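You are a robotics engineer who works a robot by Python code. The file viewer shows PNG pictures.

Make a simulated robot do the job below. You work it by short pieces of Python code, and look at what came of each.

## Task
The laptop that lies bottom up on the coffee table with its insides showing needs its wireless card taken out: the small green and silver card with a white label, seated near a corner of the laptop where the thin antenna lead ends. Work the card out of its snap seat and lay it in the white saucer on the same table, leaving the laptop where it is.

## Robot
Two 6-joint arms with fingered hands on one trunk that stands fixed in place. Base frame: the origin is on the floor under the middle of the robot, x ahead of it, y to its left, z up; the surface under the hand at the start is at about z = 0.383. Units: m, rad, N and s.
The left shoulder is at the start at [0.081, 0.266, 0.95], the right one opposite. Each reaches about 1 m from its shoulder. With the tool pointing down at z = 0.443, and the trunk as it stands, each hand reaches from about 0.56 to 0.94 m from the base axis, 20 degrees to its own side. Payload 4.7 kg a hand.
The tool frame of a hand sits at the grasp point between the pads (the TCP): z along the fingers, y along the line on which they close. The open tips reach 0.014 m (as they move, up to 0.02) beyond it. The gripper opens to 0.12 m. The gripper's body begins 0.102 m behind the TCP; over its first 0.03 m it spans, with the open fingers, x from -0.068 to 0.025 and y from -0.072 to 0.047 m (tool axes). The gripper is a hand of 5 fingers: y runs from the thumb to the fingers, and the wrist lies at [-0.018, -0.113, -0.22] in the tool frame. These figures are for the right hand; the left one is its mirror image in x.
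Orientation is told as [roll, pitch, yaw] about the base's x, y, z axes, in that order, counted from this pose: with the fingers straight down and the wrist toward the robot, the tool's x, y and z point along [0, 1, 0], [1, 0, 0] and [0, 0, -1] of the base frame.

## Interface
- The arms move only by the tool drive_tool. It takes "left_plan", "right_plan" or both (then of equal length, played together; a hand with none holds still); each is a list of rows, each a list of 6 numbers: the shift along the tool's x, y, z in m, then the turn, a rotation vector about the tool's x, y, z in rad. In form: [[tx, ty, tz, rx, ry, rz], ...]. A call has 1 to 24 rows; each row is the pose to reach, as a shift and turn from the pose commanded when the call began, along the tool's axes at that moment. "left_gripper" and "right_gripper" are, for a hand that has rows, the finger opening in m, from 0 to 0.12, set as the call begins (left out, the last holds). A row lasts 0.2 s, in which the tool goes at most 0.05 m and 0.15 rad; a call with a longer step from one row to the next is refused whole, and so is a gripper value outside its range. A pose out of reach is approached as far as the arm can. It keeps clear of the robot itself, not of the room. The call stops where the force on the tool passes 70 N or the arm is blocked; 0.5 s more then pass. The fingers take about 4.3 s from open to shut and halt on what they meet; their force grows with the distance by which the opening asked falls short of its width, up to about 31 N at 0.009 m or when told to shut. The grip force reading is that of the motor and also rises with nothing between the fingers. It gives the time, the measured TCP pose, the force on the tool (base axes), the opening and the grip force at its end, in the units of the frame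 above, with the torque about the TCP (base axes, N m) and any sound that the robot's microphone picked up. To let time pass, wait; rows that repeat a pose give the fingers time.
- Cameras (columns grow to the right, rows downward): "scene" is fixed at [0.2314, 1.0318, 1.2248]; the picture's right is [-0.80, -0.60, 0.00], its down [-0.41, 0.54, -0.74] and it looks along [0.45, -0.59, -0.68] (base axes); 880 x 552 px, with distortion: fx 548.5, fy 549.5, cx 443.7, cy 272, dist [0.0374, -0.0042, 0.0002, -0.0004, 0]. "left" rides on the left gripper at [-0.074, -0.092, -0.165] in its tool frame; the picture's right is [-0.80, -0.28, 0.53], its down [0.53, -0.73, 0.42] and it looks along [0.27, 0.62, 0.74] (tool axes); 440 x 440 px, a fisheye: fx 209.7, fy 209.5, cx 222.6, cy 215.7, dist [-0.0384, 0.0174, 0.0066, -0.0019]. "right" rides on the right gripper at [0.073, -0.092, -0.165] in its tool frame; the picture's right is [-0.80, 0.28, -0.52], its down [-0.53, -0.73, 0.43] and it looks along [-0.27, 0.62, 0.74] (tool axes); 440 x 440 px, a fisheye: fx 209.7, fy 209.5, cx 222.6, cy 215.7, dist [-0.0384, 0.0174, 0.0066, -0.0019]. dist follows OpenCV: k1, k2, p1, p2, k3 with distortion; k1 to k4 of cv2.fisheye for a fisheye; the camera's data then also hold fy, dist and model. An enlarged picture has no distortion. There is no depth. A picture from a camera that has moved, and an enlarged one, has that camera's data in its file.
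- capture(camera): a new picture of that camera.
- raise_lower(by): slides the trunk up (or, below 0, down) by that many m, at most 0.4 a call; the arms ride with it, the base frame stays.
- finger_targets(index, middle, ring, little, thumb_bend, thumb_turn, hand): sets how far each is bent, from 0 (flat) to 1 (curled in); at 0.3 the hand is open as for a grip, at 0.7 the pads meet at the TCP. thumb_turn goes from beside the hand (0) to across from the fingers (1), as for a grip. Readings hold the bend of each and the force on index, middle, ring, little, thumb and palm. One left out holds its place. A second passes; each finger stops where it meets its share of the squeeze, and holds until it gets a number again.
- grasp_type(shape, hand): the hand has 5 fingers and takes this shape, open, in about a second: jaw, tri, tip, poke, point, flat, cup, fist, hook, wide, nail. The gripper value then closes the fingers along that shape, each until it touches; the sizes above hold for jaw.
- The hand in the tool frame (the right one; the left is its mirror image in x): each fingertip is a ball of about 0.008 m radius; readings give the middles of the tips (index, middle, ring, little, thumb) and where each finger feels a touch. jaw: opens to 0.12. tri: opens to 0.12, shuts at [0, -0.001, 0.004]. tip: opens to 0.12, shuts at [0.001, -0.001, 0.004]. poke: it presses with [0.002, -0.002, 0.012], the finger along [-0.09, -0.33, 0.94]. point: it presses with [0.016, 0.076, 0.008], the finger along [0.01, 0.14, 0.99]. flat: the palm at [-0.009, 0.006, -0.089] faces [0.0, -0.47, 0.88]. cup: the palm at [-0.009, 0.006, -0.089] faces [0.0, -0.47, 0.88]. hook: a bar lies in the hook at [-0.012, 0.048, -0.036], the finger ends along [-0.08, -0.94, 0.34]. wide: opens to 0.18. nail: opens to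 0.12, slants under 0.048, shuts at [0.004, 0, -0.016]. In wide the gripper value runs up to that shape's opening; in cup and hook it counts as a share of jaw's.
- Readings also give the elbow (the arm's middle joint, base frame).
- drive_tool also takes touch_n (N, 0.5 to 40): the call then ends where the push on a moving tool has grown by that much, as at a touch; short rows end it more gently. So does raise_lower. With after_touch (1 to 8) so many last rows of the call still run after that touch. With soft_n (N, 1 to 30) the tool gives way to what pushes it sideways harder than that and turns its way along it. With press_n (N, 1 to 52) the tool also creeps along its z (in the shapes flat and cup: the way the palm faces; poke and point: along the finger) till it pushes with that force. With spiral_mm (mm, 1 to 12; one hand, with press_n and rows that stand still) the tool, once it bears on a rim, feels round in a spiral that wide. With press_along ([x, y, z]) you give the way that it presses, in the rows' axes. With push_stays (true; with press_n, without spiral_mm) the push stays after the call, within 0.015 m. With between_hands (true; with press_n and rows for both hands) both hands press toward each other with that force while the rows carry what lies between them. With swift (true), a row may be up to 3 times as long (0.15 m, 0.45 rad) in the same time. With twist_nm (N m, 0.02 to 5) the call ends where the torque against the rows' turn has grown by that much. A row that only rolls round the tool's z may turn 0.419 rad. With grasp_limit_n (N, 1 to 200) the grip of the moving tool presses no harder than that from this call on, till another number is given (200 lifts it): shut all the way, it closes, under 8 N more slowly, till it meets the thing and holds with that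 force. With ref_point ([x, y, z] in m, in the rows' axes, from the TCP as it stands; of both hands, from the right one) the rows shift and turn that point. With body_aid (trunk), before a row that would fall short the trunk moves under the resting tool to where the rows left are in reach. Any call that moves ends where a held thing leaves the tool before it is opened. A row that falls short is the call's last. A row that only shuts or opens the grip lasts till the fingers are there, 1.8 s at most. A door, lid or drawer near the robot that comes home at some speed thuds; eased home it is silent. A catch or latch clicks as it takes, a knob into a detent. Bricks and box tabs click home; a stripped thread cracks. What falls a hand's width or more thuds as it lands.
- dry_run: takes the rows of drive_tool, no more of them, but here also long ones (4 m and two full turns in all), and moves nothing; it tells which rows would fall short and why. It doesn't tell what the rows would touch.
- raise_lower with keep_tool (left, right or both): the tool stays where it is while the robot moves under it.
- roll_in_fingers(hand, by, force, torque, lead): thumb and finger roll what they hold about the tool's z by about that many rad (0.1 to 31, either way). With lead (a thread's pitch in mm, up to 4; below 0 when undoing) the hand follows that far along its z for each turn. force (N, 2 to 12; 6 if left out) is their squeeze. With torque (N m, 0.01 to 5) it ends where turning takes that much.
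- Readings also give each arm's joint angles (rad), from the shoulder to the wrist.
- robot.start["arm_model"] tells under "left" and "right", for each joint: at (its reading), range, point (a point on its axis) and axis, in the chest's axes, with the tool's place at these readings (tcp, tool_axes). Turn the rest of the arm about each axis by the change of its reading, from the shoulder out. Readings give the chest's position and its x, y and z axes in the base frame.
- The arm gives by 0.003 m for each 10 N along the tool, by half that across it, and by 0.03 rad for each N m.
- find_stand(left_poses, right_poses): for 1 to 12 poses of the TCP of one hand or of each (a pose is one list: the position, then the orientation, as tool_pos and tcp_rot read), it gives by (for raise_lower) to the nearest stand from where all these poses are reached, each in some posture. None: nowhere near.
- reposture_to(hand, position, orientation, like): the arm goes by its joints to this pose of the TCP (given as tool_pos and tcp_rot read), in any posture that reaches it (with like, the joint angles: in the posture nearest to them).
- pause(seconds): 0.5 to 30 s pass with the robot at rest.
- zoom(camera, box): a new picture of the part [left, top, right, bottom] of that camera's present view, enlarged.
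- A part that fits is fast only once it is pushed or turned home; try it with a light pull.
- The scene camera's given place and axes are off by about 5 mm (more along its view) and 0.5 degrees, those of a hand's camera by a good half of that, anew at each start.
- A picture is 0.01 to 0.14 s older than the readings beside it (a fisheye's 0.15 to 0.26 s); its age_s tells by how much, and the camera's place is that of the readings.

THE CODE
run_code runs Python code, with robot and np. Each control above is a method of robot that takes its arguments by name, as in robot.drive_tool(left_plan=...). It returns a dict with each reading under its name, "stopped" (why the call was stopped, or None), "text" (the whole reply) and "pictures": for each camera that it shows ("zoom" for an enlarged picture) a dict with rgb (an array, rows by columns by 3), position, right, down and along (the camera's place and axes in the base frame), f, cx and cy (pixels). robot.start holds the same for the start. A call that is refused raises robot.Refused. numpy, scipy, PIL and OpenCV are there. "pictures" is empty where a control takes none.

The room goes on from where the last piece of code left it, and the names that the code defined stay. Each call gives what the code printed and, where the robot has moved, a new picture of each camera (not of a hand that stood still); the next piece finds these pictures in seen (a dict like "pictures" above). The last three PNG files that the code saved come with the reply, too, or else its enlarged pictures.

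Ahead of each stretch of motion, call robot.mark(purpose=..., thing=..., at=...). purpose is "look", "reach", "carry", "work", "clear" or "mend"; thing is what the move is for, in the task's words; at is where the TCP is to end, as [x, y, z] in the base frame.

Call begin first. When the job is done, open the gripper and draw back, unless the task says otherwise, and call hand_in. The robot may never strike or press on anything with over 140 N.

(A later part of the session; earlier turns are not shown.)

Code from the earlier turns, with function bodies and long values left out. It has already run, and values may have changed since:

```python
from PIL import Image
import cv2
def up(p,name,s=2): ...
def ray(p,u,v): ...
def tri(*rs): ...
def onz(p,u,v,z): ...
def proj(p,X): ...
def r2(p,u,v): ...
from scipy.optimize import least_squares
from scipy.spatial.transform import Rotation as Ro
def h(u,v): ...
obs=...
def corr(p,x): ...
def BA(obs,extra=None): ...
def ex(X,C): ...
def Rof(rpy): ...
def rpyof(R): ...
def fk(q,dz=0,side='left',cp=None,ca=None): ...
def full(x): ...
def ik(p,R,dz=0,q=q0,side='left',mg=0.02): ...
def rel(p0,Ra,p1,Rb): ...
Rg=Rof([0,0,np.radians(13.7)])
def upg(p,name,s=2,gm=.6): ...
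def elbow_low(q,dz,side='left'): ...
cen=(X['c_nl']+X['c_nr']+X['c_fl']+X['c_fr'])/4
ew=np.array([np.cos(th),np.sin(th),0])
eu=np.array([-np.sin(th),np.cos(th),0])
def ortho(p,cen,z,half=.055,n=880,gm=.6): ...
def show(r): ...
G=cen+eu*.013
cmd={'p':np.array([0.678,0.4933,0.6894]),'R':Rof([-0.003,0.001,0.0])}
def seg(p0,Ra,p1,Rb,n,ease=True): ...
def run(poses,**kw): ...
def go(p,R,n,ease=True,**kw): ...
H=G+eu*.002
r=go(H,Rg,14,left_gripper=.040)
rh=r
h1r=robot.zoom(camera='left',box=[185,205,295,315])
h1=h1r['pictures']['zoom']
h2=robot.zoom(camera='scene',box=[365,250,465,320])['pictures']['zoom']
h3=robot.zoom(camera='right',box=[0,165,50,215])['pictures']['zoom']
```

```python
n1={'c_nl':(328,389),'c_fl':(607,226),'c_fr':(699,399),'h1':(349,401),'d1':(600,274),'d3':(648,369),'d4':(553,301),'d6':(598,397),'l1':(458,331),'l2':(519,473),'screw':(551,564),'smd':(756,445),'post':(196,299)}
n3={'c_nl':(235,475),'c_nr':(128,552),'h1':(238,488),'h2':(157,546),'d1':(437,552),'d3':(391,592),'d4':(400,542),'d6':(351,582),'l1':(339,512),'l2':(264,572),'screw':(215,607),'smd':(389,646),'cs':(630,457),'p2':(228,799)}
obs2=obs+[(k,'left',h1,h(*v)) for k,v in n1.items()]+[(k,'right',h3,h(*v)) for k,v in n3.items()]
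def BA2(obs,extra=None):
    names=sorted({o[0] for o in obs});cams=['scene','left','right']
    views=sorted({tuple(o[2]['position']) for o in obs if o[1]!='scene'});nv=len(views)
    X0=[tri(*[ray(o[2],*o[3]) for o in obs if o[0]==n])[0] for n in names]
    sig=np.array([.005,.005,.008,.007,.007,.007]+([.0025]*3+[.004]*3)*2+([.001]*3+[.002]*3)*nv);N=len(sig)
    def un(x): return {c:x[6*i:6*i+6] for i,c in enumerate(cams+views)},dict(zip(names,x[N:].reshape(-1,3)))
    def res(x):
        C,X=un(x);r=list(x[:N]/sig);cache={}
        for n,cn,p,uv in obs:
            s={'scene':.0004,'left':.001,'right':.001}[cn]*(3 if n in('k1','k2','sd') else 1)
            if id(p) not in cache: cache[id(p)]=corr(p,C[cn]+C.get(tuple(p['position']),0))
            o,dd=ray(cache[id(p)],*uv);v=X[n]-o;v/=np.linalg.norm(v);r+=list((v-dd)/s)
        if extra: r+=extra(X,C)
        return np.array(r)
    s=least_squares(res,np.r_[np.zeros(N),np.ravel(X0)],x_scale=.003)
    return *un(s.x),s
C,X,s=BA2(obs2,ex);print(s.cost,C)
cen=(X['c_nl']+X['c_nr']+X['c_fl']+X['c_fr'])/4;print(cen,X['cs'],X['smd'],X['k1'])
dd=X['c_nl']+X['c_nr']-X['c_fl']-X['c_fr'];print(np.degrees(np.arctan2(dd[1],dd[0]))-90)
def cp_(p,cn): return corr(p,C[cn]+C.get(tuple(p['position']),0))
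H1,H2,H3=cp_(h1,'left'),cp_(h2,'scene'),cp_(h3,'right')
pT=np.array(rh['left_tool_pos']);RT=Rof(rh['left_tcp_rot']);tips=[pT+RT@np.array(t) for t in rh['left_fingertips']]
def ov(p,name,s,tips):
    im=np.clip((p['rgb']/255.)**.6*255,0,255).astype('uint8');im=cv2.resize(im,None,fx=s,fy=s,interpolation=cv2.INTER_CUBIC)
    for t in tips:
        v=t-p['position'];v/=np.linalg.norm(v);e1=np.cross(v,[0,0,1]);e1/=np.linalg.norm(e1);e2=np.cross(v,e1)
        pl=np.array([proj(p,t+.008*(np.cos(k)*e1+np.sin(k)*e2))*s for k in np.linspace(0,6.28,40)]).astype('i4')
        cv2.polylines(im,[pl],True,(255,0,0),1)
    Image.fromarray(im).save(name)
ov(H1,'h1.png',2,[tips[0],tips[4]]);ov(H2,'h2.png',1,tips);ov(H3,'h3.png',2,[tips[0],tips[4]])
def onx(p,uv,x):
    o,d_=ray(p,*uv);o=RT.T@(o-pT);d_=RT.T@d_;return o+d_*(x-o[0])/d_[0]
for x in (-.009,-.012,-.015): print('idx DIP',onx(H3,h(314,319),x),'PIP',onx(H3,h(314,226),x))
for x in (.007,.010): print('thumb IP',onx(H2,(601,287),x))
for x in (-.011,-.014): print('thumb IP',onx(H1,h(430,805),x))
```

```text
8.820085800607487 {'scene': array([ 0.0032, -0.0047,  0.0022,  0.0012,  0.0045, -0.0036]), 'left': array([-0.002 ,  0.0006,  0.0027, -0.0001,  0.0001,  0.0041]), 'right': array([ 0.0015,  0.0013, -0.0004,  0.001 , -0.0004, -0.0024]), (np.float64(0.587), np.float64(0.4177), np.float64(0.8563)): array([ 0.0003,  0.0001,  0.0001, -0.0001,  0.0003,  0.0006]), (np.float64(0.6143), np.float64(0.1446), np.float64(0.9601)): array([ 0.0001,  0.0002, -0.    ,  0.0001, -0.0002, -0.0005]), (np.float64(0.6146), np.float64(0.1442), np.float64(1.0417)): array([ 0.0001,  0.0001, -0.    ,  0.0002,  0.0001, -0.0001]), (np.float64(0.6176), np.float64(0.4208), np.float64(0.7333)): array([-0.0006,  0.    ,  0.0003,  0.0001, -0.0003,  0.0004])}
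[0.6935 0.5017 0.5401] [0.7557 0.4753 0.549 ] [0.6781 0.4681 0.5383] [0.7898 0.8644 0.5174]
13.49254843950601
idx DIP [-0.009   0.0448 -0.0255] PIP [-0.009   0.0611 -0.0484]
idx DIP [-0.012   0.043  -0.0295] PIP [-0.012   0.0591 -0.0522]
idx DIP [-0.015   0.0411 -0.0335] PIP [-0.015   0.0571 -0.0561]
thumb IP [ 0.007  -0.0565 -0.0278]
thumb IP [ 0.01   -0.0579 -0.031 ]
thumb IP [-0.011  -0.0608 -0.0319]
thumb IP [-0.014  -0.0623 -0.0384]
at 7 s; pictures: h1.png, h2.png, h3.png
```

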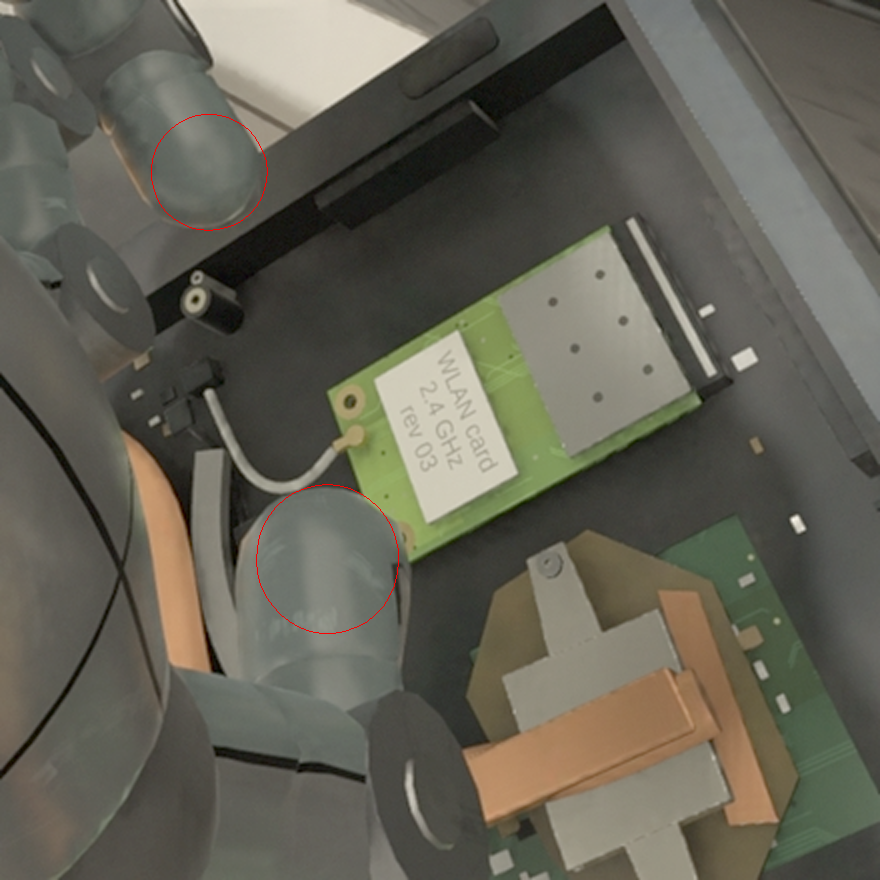

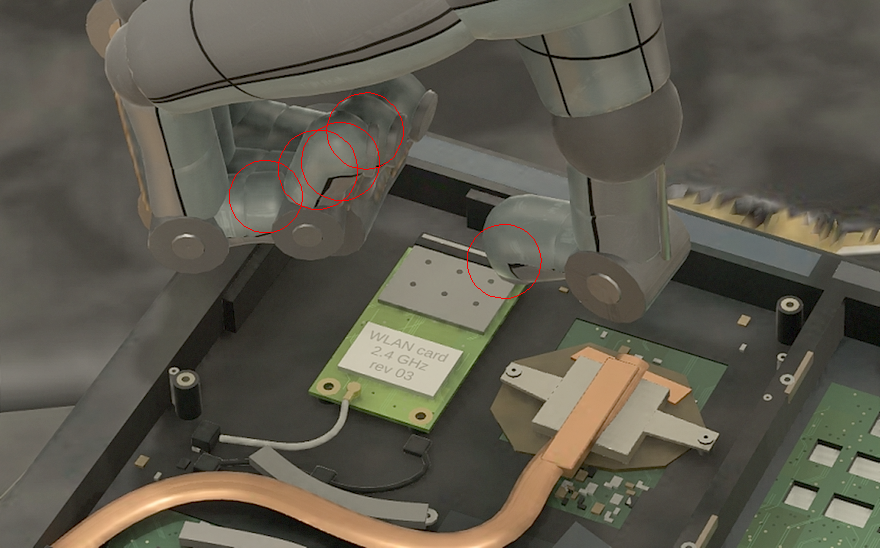

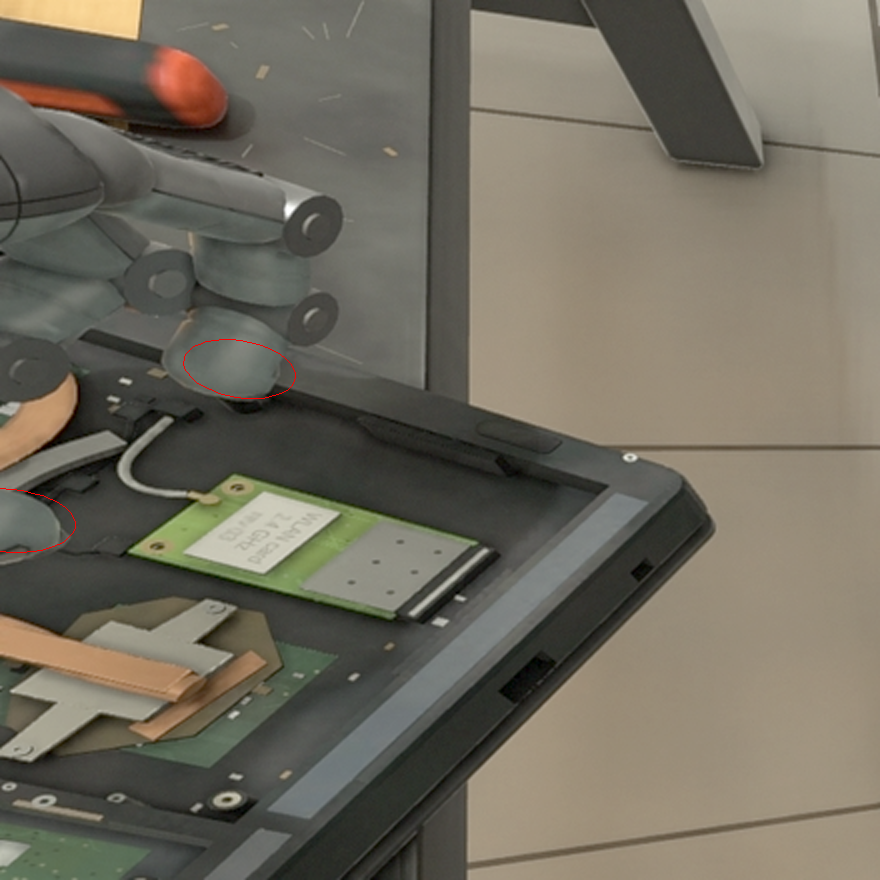

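```python
k1=robot.zoom(camera='scene',box=[415,268,450,294])['pictures']['zoom']
k2=robot.zoom(camera='left',box=[190,200,230,240])['pictures']['zoom']
k3=robot.zoom(camera='right',box=[0,165,24,205])['pictures']['zoom']
upg(k1,'k1.png',1);upg(k2,'k2.png');upg(k3,'k3.png')
def cf(x): return np.array([(x-cen)@eu,(x-cen)@ew,x[2]-cen[2]])*1000
for nm,pa,pb in (('pipe end',(625,354),(667,670)),('pipe end2',(645,362),(692,727)),('block corner',(532,418),(503,677)),('block c2',(579,357),(661,608)),('green pcb corner',(577,319),(738,517)),('tape corner',(524,355),(586,530)),('rib top',(224,294),(317,200)),('label',(370,321),(458,331))):
    x,er=tri(ray(H2,*pa),r2(H1,*pb));print(nm,cf(x),er)
print(cf(X['screw']),cf(X['cs']),cf(X['d1']),cf(tips[0]),cf(tips[4]))
```

```text
pipe end [ -8.0149 -46.2049   6.3469] [np.float64(0.0014139074098481), np.float64(0.0014139074098483055)]
pipe end2 [ -7.692  -52.1019   5.9889] [np.float64(0.000549266346912734), np.float64(0.0005492663469125826)]
block corner [ 14.3949 -35.1616   1.408 ] [np.float64(0.0002152109649859615), np.float64(0.00021521096498600378)]
block c2 [ -8.6342 -36.1191  -0.0275] [np.float64(0.00011574665611190504), np.float64(0.00011574665611163612)]
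green pcb corner [-22.2959 -29.5051  -2.9037] [np.float64(0.0001855631582320052), np.float64(0.00018556315823220772)]
tape corner [ -3.9628 -23.8413   0.4568] [np.float64(0.0006708369520030654), np.float64(0.0006708369520032659)]
rib top [12.9629 41.8445  7.9563] [np.float64(0.0006369091228786248), np.float64(0.000636909122878556)]
label [ 1.5074 11.469   1.7336] [np.float64(7.9083749818855e-06), np.float64(7.908374982062048e-06)]
[  2.3642 -25.0778   1.1164] [-40.4421  54.1501   8.8844] [-21.4277   7.7949   1.6757] [12.9187 29.5699 43.0547] [ 12.525  -28.1344  45.1393]
at 7 s; pictures: k1.png, k2.png, k3.png
```

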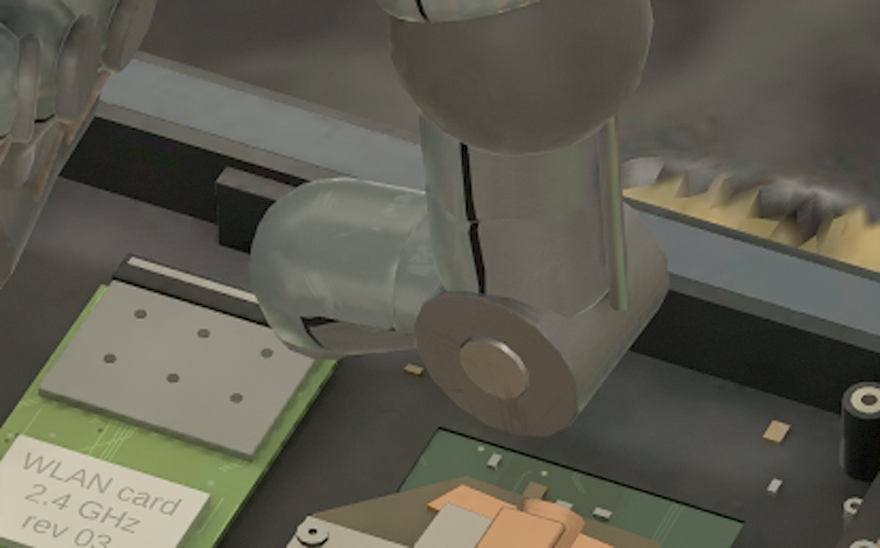

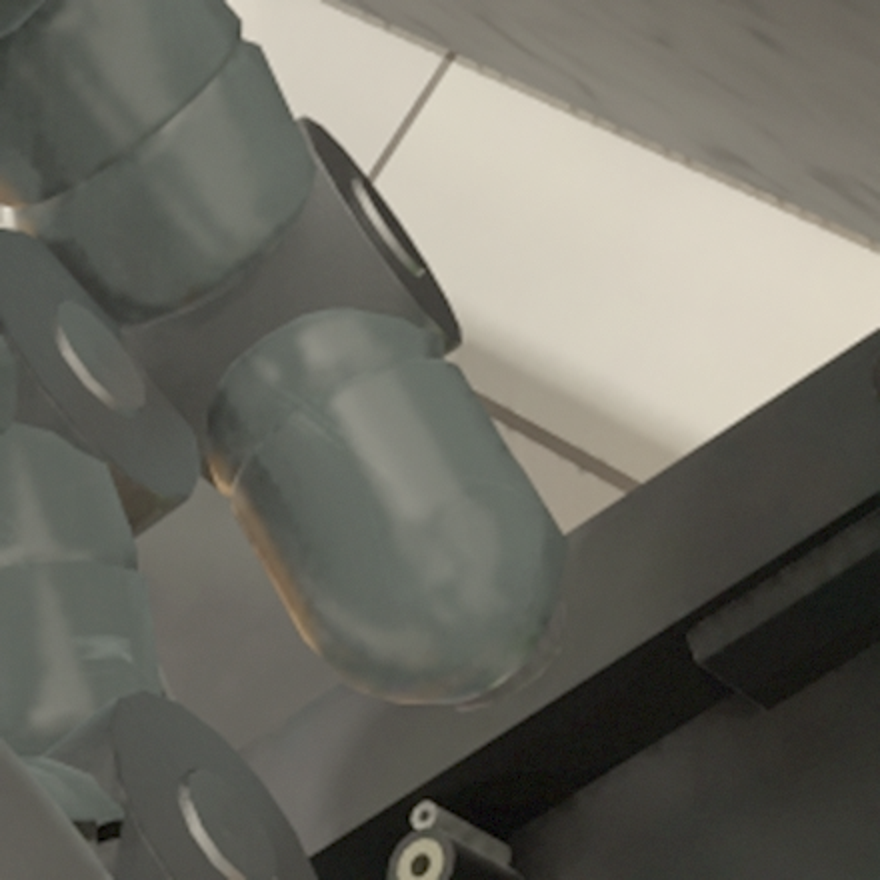

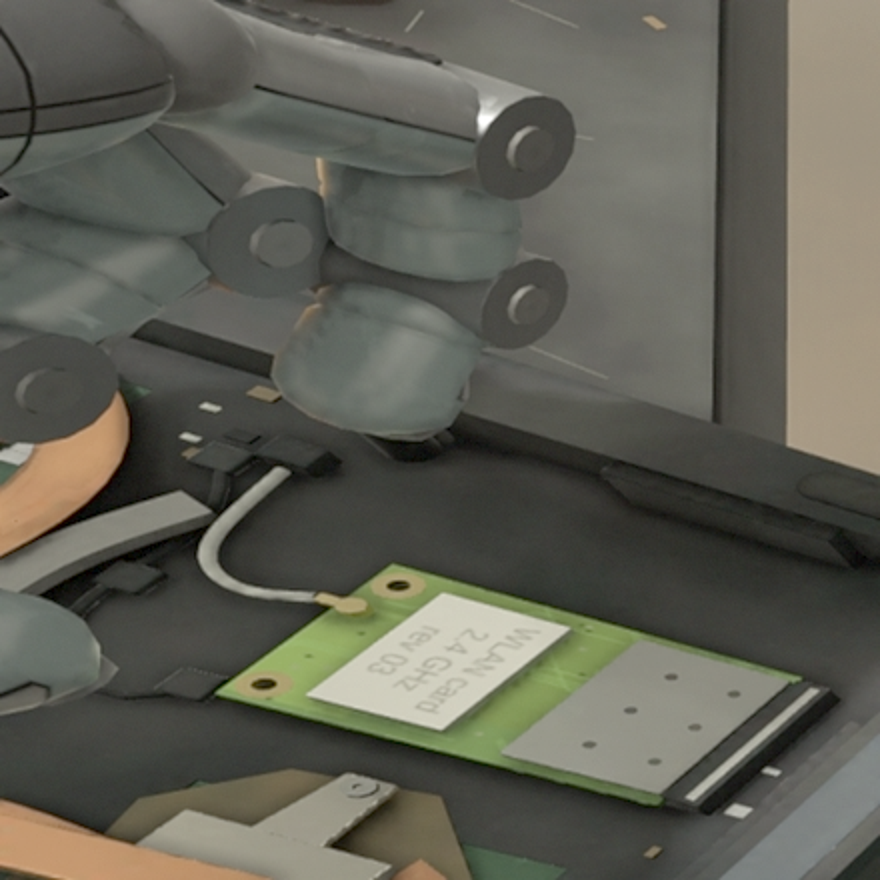

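```python
p0=cmd['p'].copy();p1=p0+ew*.0003;p1[2]=.540;p2=p1.copy();p2[2]=.525
r=run(seg(p0,Rg,p1,Rg,6,False)+seg(p1,Rg,p2,Rg,15,False),left_gripper=.037,touch_n=2.5)
def look():
    global L,Sx,Rx
    L=robot.zoom(camera='left',box=[190,205,290,305])['pictures']['zoom']
    Sx=robot.zoom(camera='scene',box=[370,265,460,335])['pictures']['zoom']
    Rx=robot.zoom(camera='right',box=[0,175,30,215])['pictures']['zoom']
    upg(L,'h1.png');upg(Sx,'h2.png',1);upg(Rx,'h3.png')
def tipsof(r):
    p=np.array(r['left_tool_pos']);R=Rof(r['left_tcp_rot']);return [p+R@np.array(r['left_fingertips'][i]) for i in (0,4)]
print([cf(t) for t in tipsof(r)]);look()
```

```text
stopped: stopped in row 21 (left hand): the force on the tool changed by as much as was asked; the commanded pose now lies on the row's line, as far along as the tool got
time_s: 11.9
left_tool_pos: [0.6915, 0.5158, 0.5284]
left_tcp_rot: [0.001, -0.004, 0.239]
left_contact_force: [0.1, 0.1, 2.2]
left_ft_torque: [0.02, -0.06, 0.04]
left_gripper_width: 0.0373
left_grip_force: 0.1
left_shape: nail
left_bend: [0.69, 0.93, 0.95, 0.96, 0.48, 1.0]
left_finger forces: [2.1, 0.0, 0.1, 0.0, 0.1, 0.0]
left_fingertips: [[-0.0024, 0.0277, -0.0149], [0.01, -0.0037, -0.0553], [0.0301, -0.0085, -0.0651], [0.0422, -0.0099, -0.0735], [-0.0031, -0.0282, -0.0168]]
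left_touch: [[-0.0005, 0.0469, -0.0129], -, -, -, -]
left_joint angles: [0.346, 0.593, 0.0, 1.433, 0.414, -1.155, 0.283]
left_elbow: [0.2452, 0.4956, 0.7089]
left joints allow a turn about the tool's z of: [1.571, -2.094]
trunk travel left (down, up): [-0.504, 0.436]
chest position: [0.0036, 0.0018, 1.0275]
stopped in row 21 (left hand): the force on the tool changed by as much as was asked; the commanded pose now lies on the row's line, as far along as the tool got
[array([11.7332, 28.9955,  3.3068]), array([ 11.0375, -26.9117,   4.9825])]
at 12 s; pictures: scene, left, h1.png, h2.png, h3.png
```

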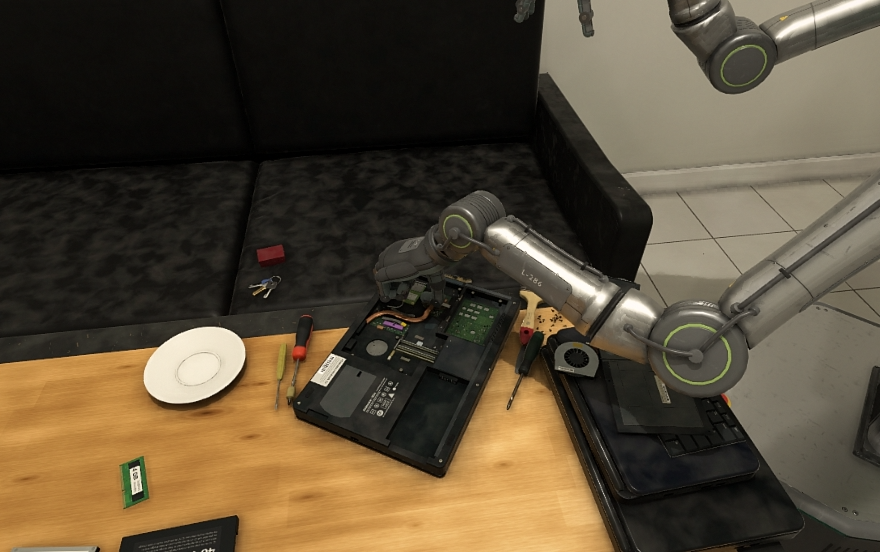

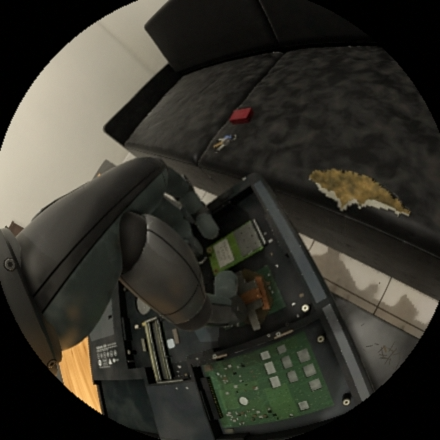

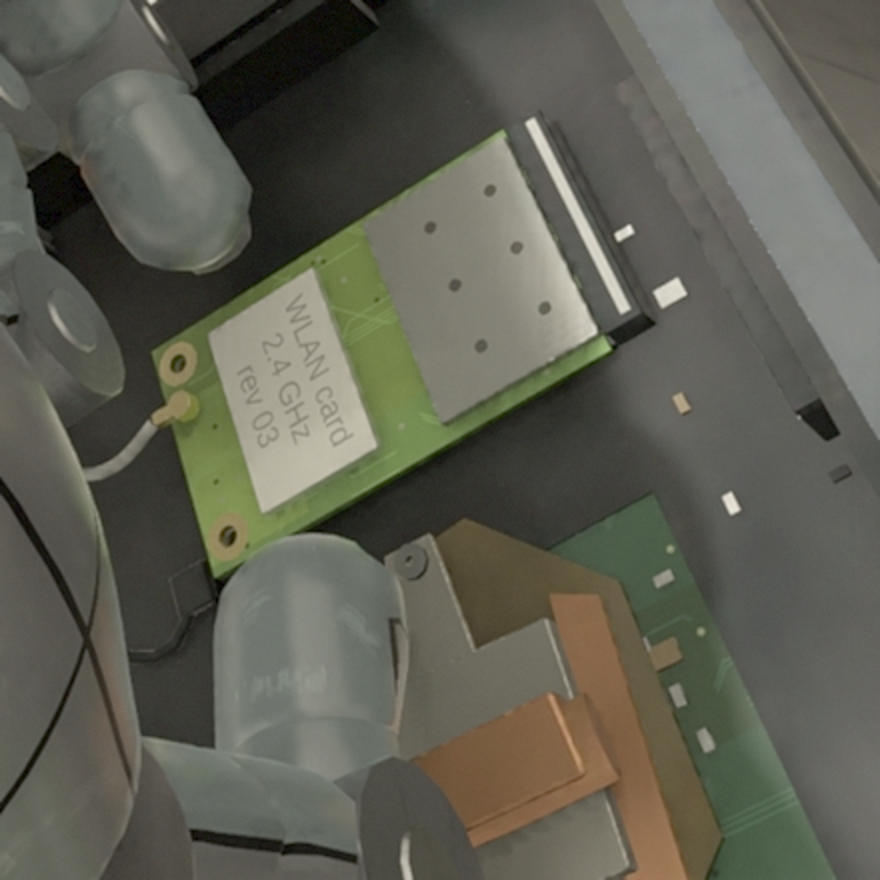

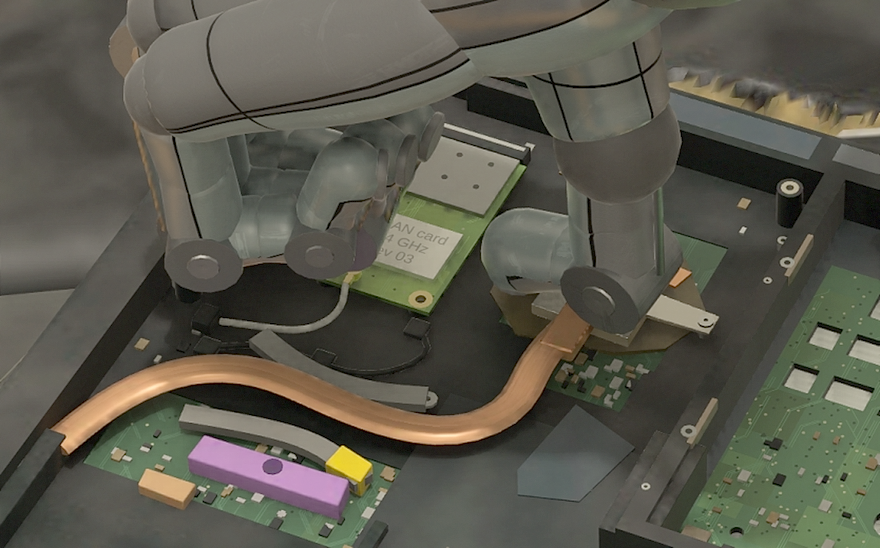

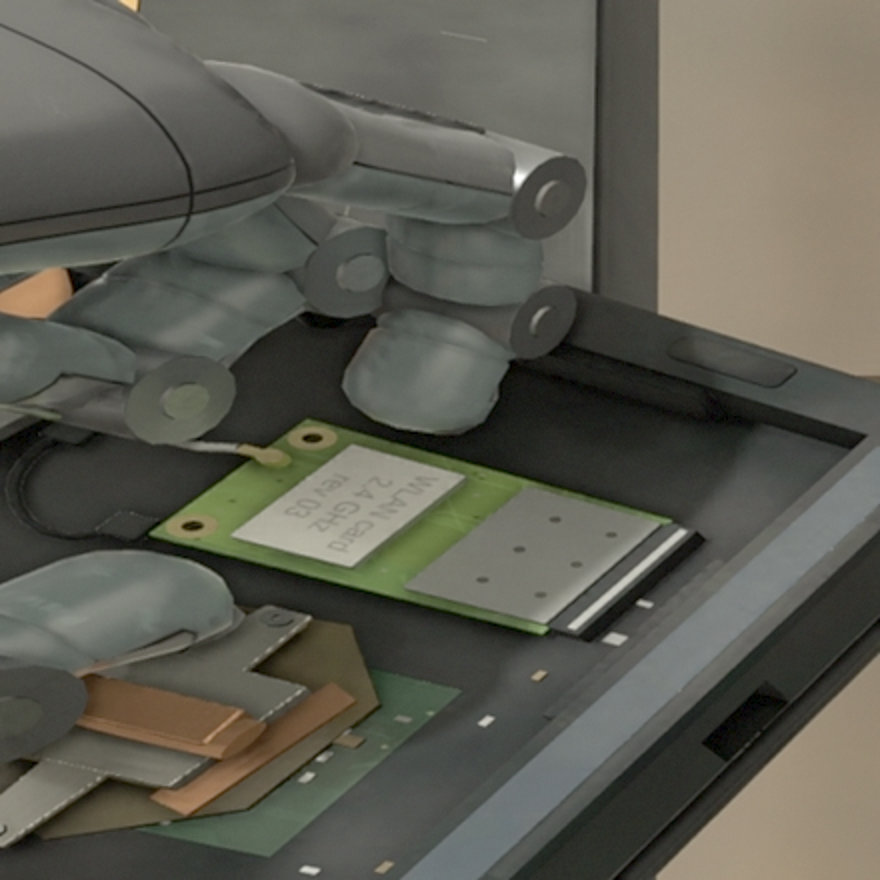

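```python
rt=r
def fitcam(p,cn,d2,sc=True):
    base=C[cn]
    def res(x):
        q=corr(p,base+x);return np.r_[np.ravel([proj(q,X[k])-np.array(h(*v) if sc else v) for k,v in d2.items()])/.7,x/np.array([.003]*3+[.004]*3)]
    s=least_squares(res,np.zeros(6),x_scale=.003);q=corr(p,base+s.x)
    print(cn,'shift',(q['position']-corr(p,base)['position'])*1000,s.x[3:],s.cost);return q
Lc=fitcam(L,'left',{'c_nl':(151,351),'c_fl':(502,131),'c_fr':(612,346),'c_nr':(216,579),'h1':(178,364),'h2':(228,536),'d1':(490,190),'d3':(545,308),'d4':(430,227),'d6':(481,346),'smd':(682,403),'screw':(411,560)})
Rc=corr(Rx,C['right']+C[(0.6146,0.1442,1.0417)]);Sc=corr(Sx,C['scene'])
print(Rx['position'],proj(Rc,X['h1'])*2,proj(Sc,X['h2']))
x,er=tri(r2(Lc,187,210),r2(Rc,425,388));print('index ball',cf(x),er)
x,er=tri(r2(Lc,225,260),r2(Rc,455,430));print('index nail',cf(x),er)
x,er=tri(r2(Lc,305,620),r2(Rc,140,600),ray(Sc,520,250));print('thumb ball',cf(x),er)
ov(Lc,'h1.png',2,tipsof(r));ov(Sc,'h2.png',1,tipsof(r));ov(Rc,'h3.png',2,tipsof(r))
```

```text
left shift [-0.696  -0.7297  0.383 ] [ 0.0022  0.0009 -0.0004] 5.486966762945129
[0.6145 0.1442 1.0417] [310.5235 436.1055] [421.0377 298.7471]
index ball [12.0477 24.6044  7.5455] [np.float64(0.0004728425949279876), np.float64(0.0004728425949280198)]
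index nail [13.5723 23.1829 -4.7558] [np.float64(0.0009945548201263663), np.float64(0.0009945548201264487)]
thumb ball [ 10.3257 -30.245   11.8688] [np.float64(0.0006912399956939403), np.float64(0.0006055193130164722), np.float64(0.00010190035290919253)]
at 12 s; pictures: h1.png, h2.png, h3.png
```

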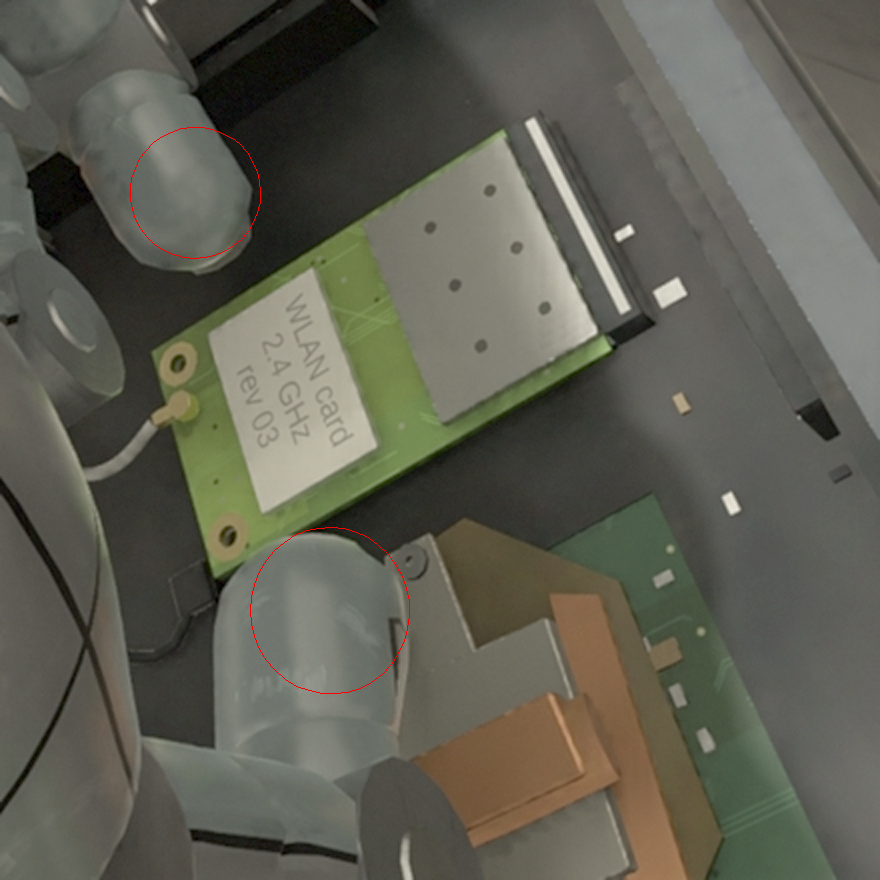

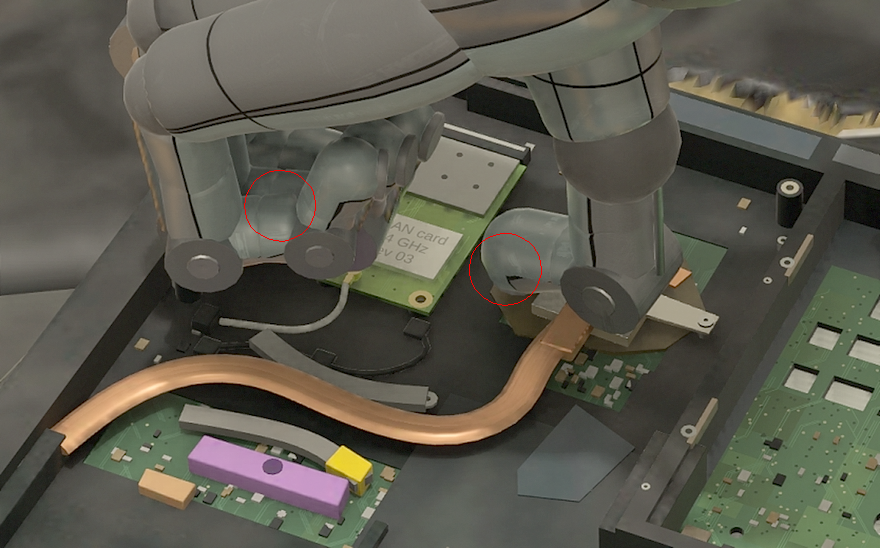

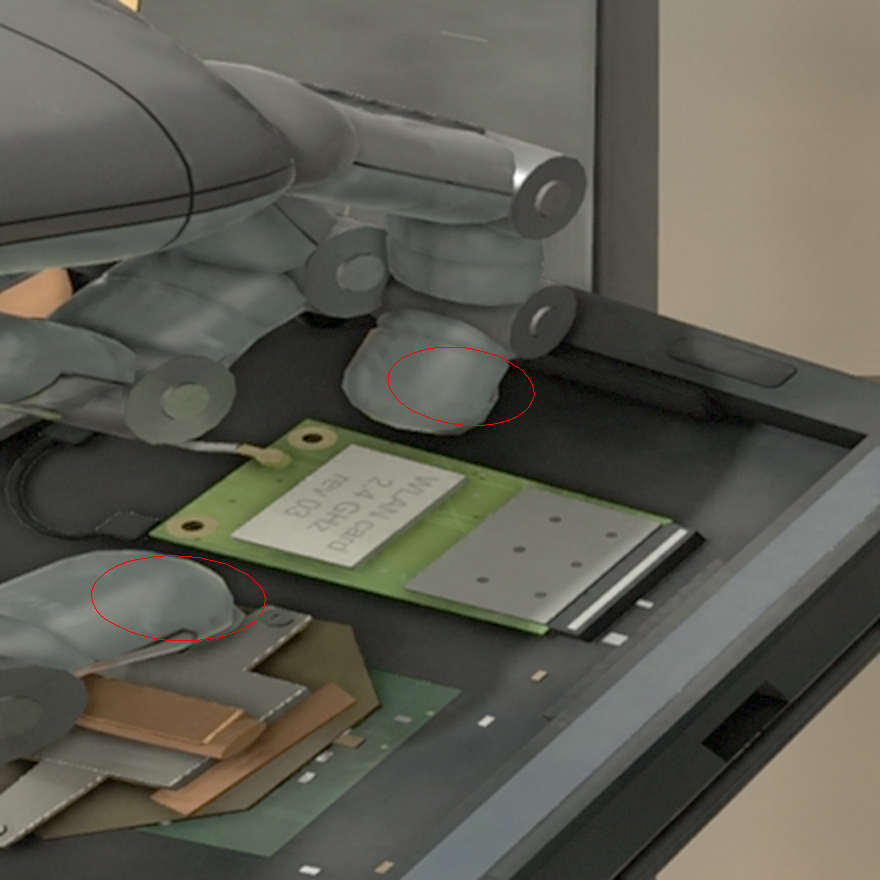

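```python
r=robot.drive_tool(left_plan=[[0,-.0005*min(i,3),0,0,0,0] for i in range(1,7)],left_gripper=.032,press_n=3.5,grasp_limit_n=8)
show(r);print([cf(t) for t in tipsof(r)]);look()
```

```text
stopped: None
time_s: 13.5
left_tool_pos: [0.6891, 0.5138, 0.5269]
left_tcp_rot: [0.001, -0.004, 0.239]
left_contact_force: [-2.3, -0.6, 3.9]
left_mean force: [-1.14, -0.25, 3.94]
left_ft_torque: [0.01, -0.09, -0.02]
left_gripper_width: 0.0319
left_grip_force: 0.1
left_shape: nail
left_bend: [0.71, 0.93, 0.95, 0.96, 0.48, 1.0]
left_finger forces: [4.4, 0.1, 0.0, 0.0, 0.7, 0.0]
left_fingertips: [[-0.0031, 0.0238, -0.0148], [0.0096, -0.0046, -0.0557], [0.0301, -0.0085, -0.0651], [0.0435, -0.0097, -0.0728], [-0.0015, -0.0261, -0.0155]]
left_touch: [[-0.0068, 0.0196, -0.0071], -, -, -, [-0.0002, -0.0384, -0.0102]]
left_joint angles: [0.344, 0.592, 0.0, 1.435, 0.412, -1.152, 0.283]
left_elbow: [0.2445, 0.4938, 0.7057]
left joints allow a turn about the tool's z of: [1.571, -2.094]
trunk travel left (down, up): [-0.504, 0.436]
chest position: [0.0033, 0.0017, 1.0276]
[array([ 9.659 , 22.2905,  1.6905]), array([ 11.2638, -27.6118,   2.1925])]
at 14 s; pictures: scene, left, h1.png, h2.png, h3.png
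```

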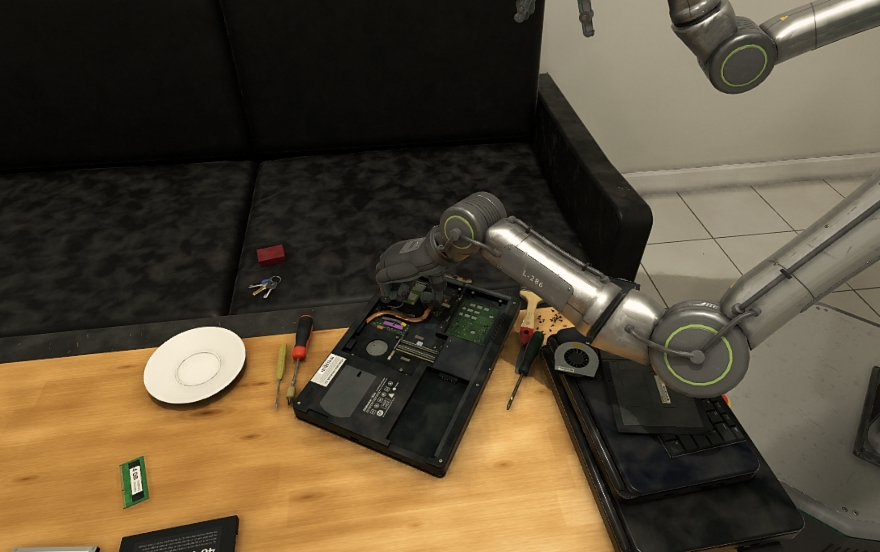

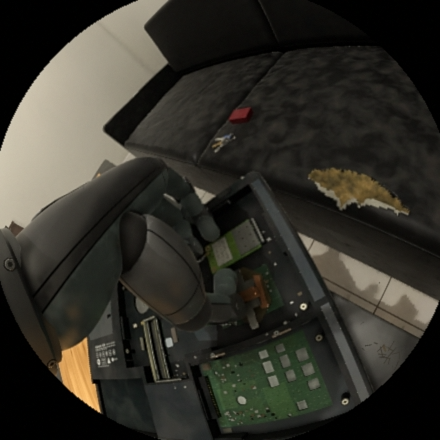

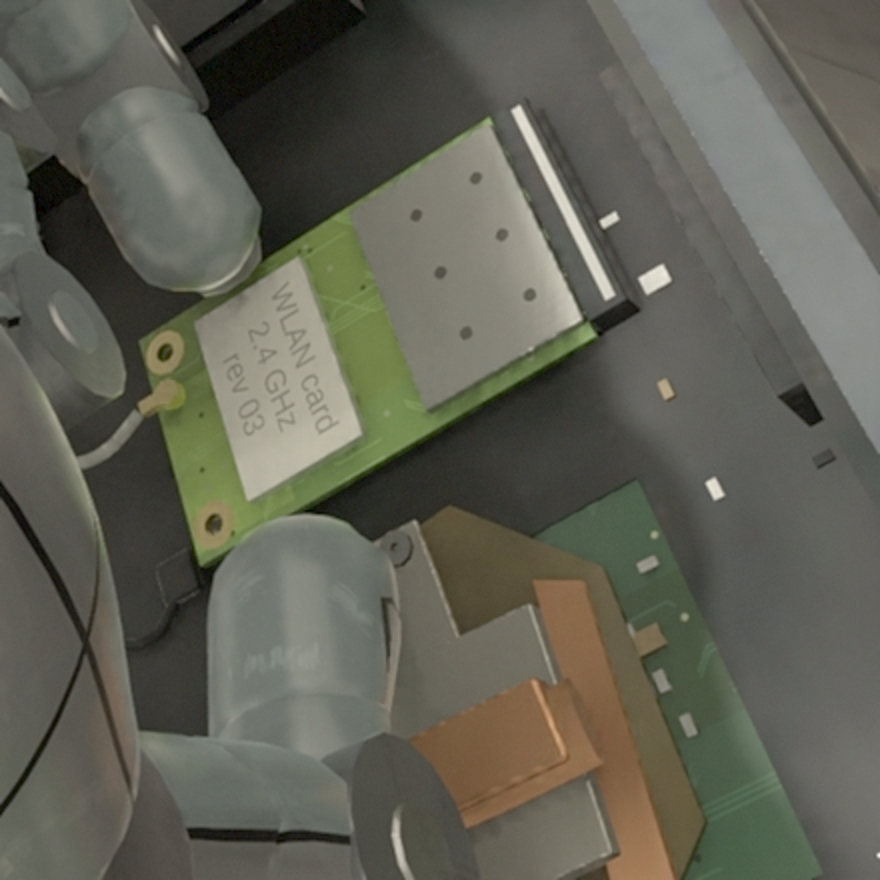

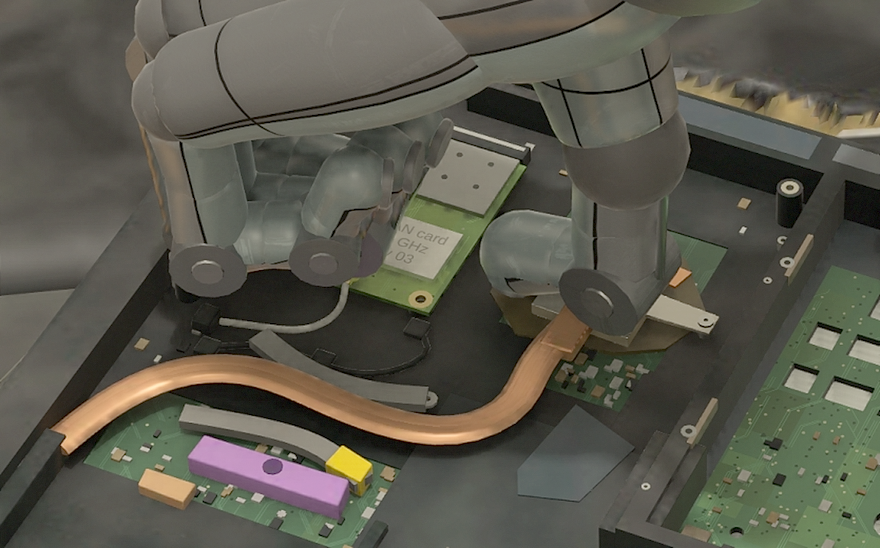

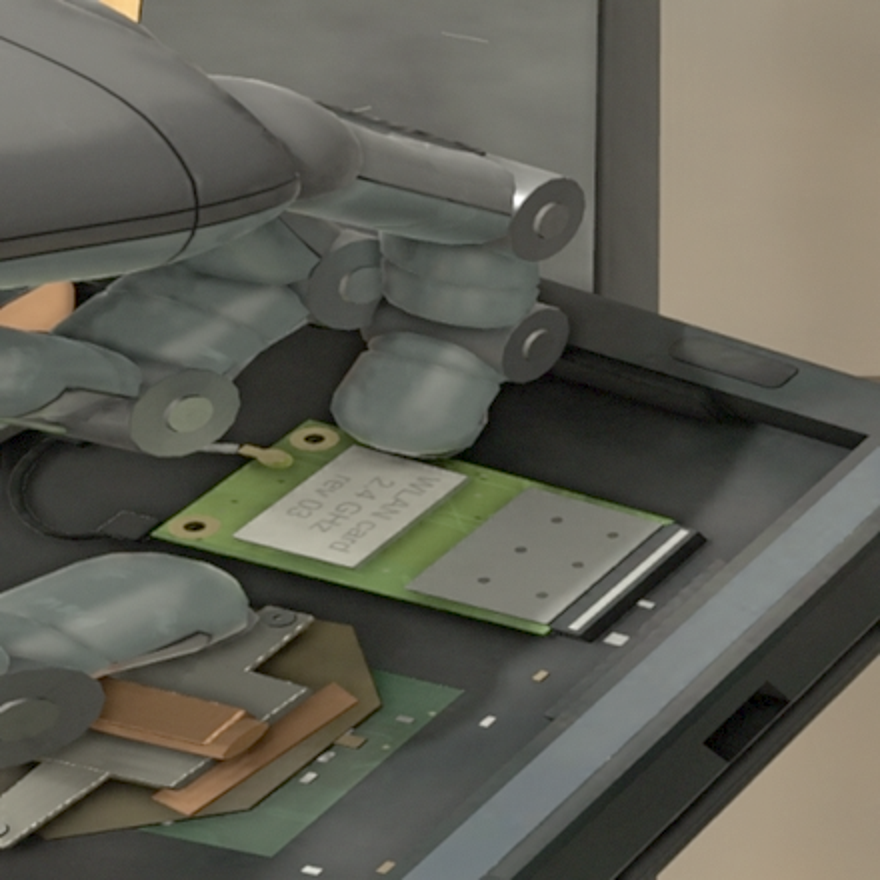

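```python
r2s=r
k1=robot.zoom(camera='scene',box=[408,285,448,315])['pictures']['zoom']
k2=robot.zoom(camera='left',box=[192,200,236,244])['pictures']['zoom']
k3=robot.zoom(camera='right',box=[2,186,22,210])['pictures']['zoom']
upg(k1,'k1.png',1);upg(k2,'k2.png');upg(k3,'k3.png')
```

```text
at 14 s; pictures: k1.png, k2.png, k3.png
```

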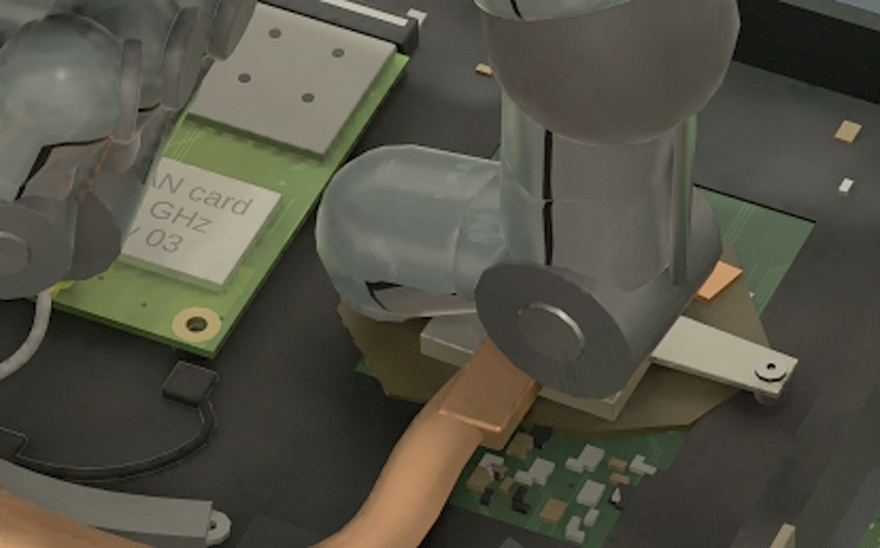

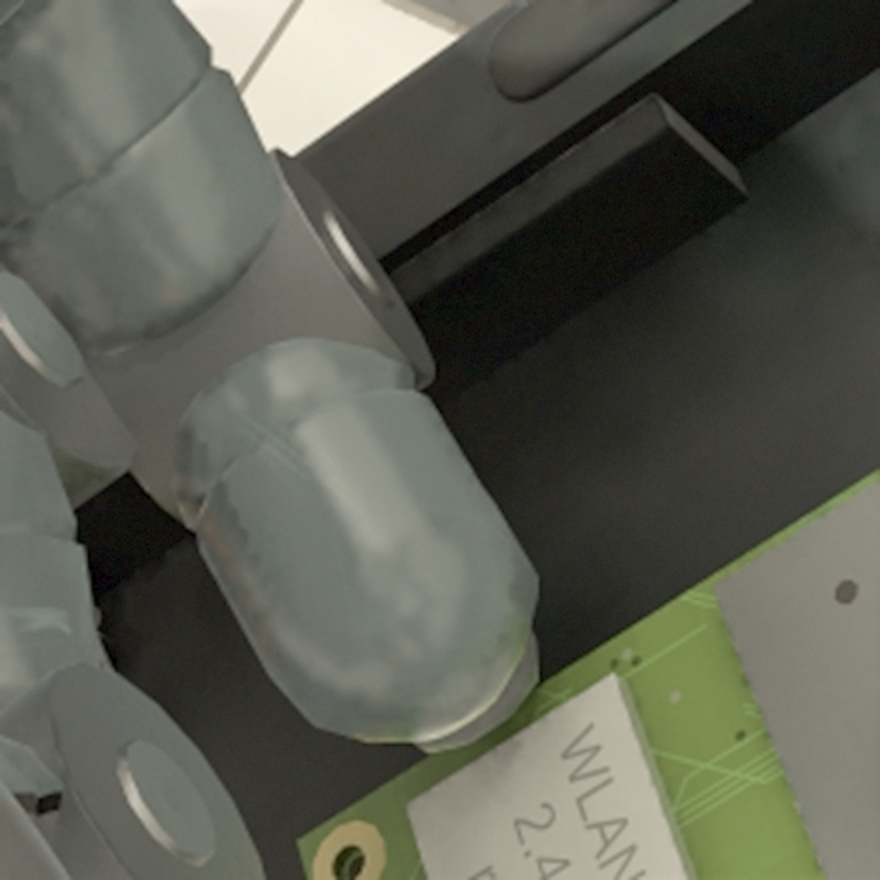

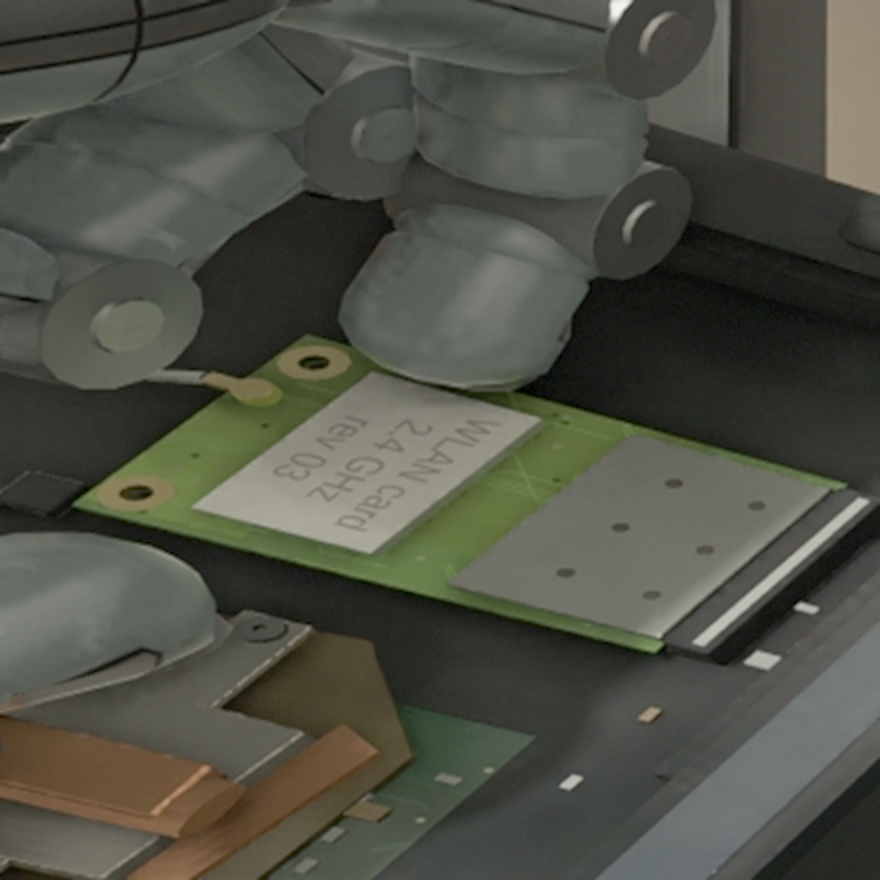

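```python
def same(p,q):
    o=dict(p)
    for k in('position','right','down','along'):o[k]=q[k]
    return o
Lc=fitcam(L,'left',{'c_nl':(138,340),'c_fl':(488,119),'c_fr':(597,332),'c_nr':(202,567),'h1':(165,353),'h2':(213,524),'d1':(476,178),'d3':(530,295),'d4':(416,215),'d6':(466,333),'smd':(666,389),'screw':(397,547)})
R3=fitcam(k3,'right',{'c_nl':(306,335),'c_nr':(75,503),'h1':(314,362),'h2':(135,492),'d1':(757,506),'d3':(652,595),'d4':(674,483),'d6':(566,573),'smd':(650,714),'screw':(262,627)})
Rc=same(Rx,R3);L2=same(k2,Lc)
K1=fitcam(k1,'scene',{'h2':(196,324),'d3':(338,52),'d6':(307,97),'c_nr':(213,352),'c_fr':(408,56)},False);Sc=same(Sx,K1)
def T(n,*rs):
    x,er=tri(*rs);print(n,cf(x),np.round(np.array(er)*1000,2));return x
T('idx DIP hub',r2(L2,358,252),r2(R3,643,222))
T('mid PIP hub',r2(L2,40,325),r2(R3,387,134))
T('mid DIP hub',r2(Lc,77,322),r2(R3,132,326))
T('idx nail tip',r2(L2,490,730),r2(R3,465,389))
T('thumb nail notch',r2(Lc,383,598),r2(R3,143,649))
T('thumb IP hub',r2(Lc,415,868),r2(Rc,30,722))
for u in (20,22,24): 
    o,d_=ray(K1,550,333);t=((cen+eu*u/1000-o)@eu)/(d_@eu);print('thumb IP scene',cf(o+t*d_))
    o,d_=ray(K1,367,282);t=((cen+eu*u/1000-o)@eu)/(d_@eu);print('thumb notch scene',cf(o+t*d_))
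T('pipe top corner a',r2(Lc,535,680),r2(R3,207,768));T('pipe top corner b',r2(Lc,562,752),r2(R3,150,812))
T('block corner',r2(Lc,533,605),r2(R3,305,733))
print(cf(onz(K1,441,412,cen[2]+.005)),cf(onz(K1,497,432,cen[2]+.005)))
print('rim edge',cf(onz(L2,*h(750,0),cen[2]+.0089)),'rib',cf(onz(L2,*h(663,120),cen[2]+.008)),cf(onz(L2,*h(745,198),cen[2]-.003)))
```

```text
left shift [-0.0121  0.9424 -0.0102] [0.0023 0.002  0.0009] 4.399512008092151
right shift [-0.9622  1.4904  0.8828] [ 0.0016  0.0032 -0.0015] 9.011898976748652
scene shift [ 0.4154 -1.0118 -1.0672] [ 0.0002 -0.0004 -0.0023] 3.883108033650255
idx DIP hub [ 2.0086 37.5482 15.9206] [0.07 0.07]
mid PIP hub [15.7622 33.0219 30.5334] [0.1 0.1]
mid DIP hub [14.8653 -0.7798 30.3117] [0.03 0.03]
idx nail tip [10.1979 13.4203  0.5088] [0.35 0.35]
thumb nail notch [  0.7037 -33.952   12.7572] [0.08 0.08]
thumb IP hub [  8.3454 -54.9182   8.0683] [0.05 0.05]
thumb IP scene [ 20.     -53.2312  13.5268]
thumb notch scene [ 20.     -31.3799  12.3908]
thumb IP scene [ 22.     -54.1384  15.776 ]
thumb notch scene [ 22.     -32.3603  14.6437]
thumb IP scene [ 24.     -55.0456  18.0251]
thumb notch scene [ 24.     -33.3406  16.8967]
pipe top corner a [ -7.4108 -44.3332   4.764 ] [0.05 0.05]
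pipe top corner b [ -7.3045 -51.0124   4.8528] [0.05 0.05]
block corner [ -8.6725 -36.6412   1.0676] [0.08 0.08]
[ 28.1117 -43.8871   5.    ] [ 28.3737 -50.6751   5.    ]
rim edge [-24.7389  42.8788   8.9   ] rib [-16.4719  39.6273   8.    ] [-16.1933  40.3085  -3.    ]
at 14 s; pictures: none, as the robot has not moved
```

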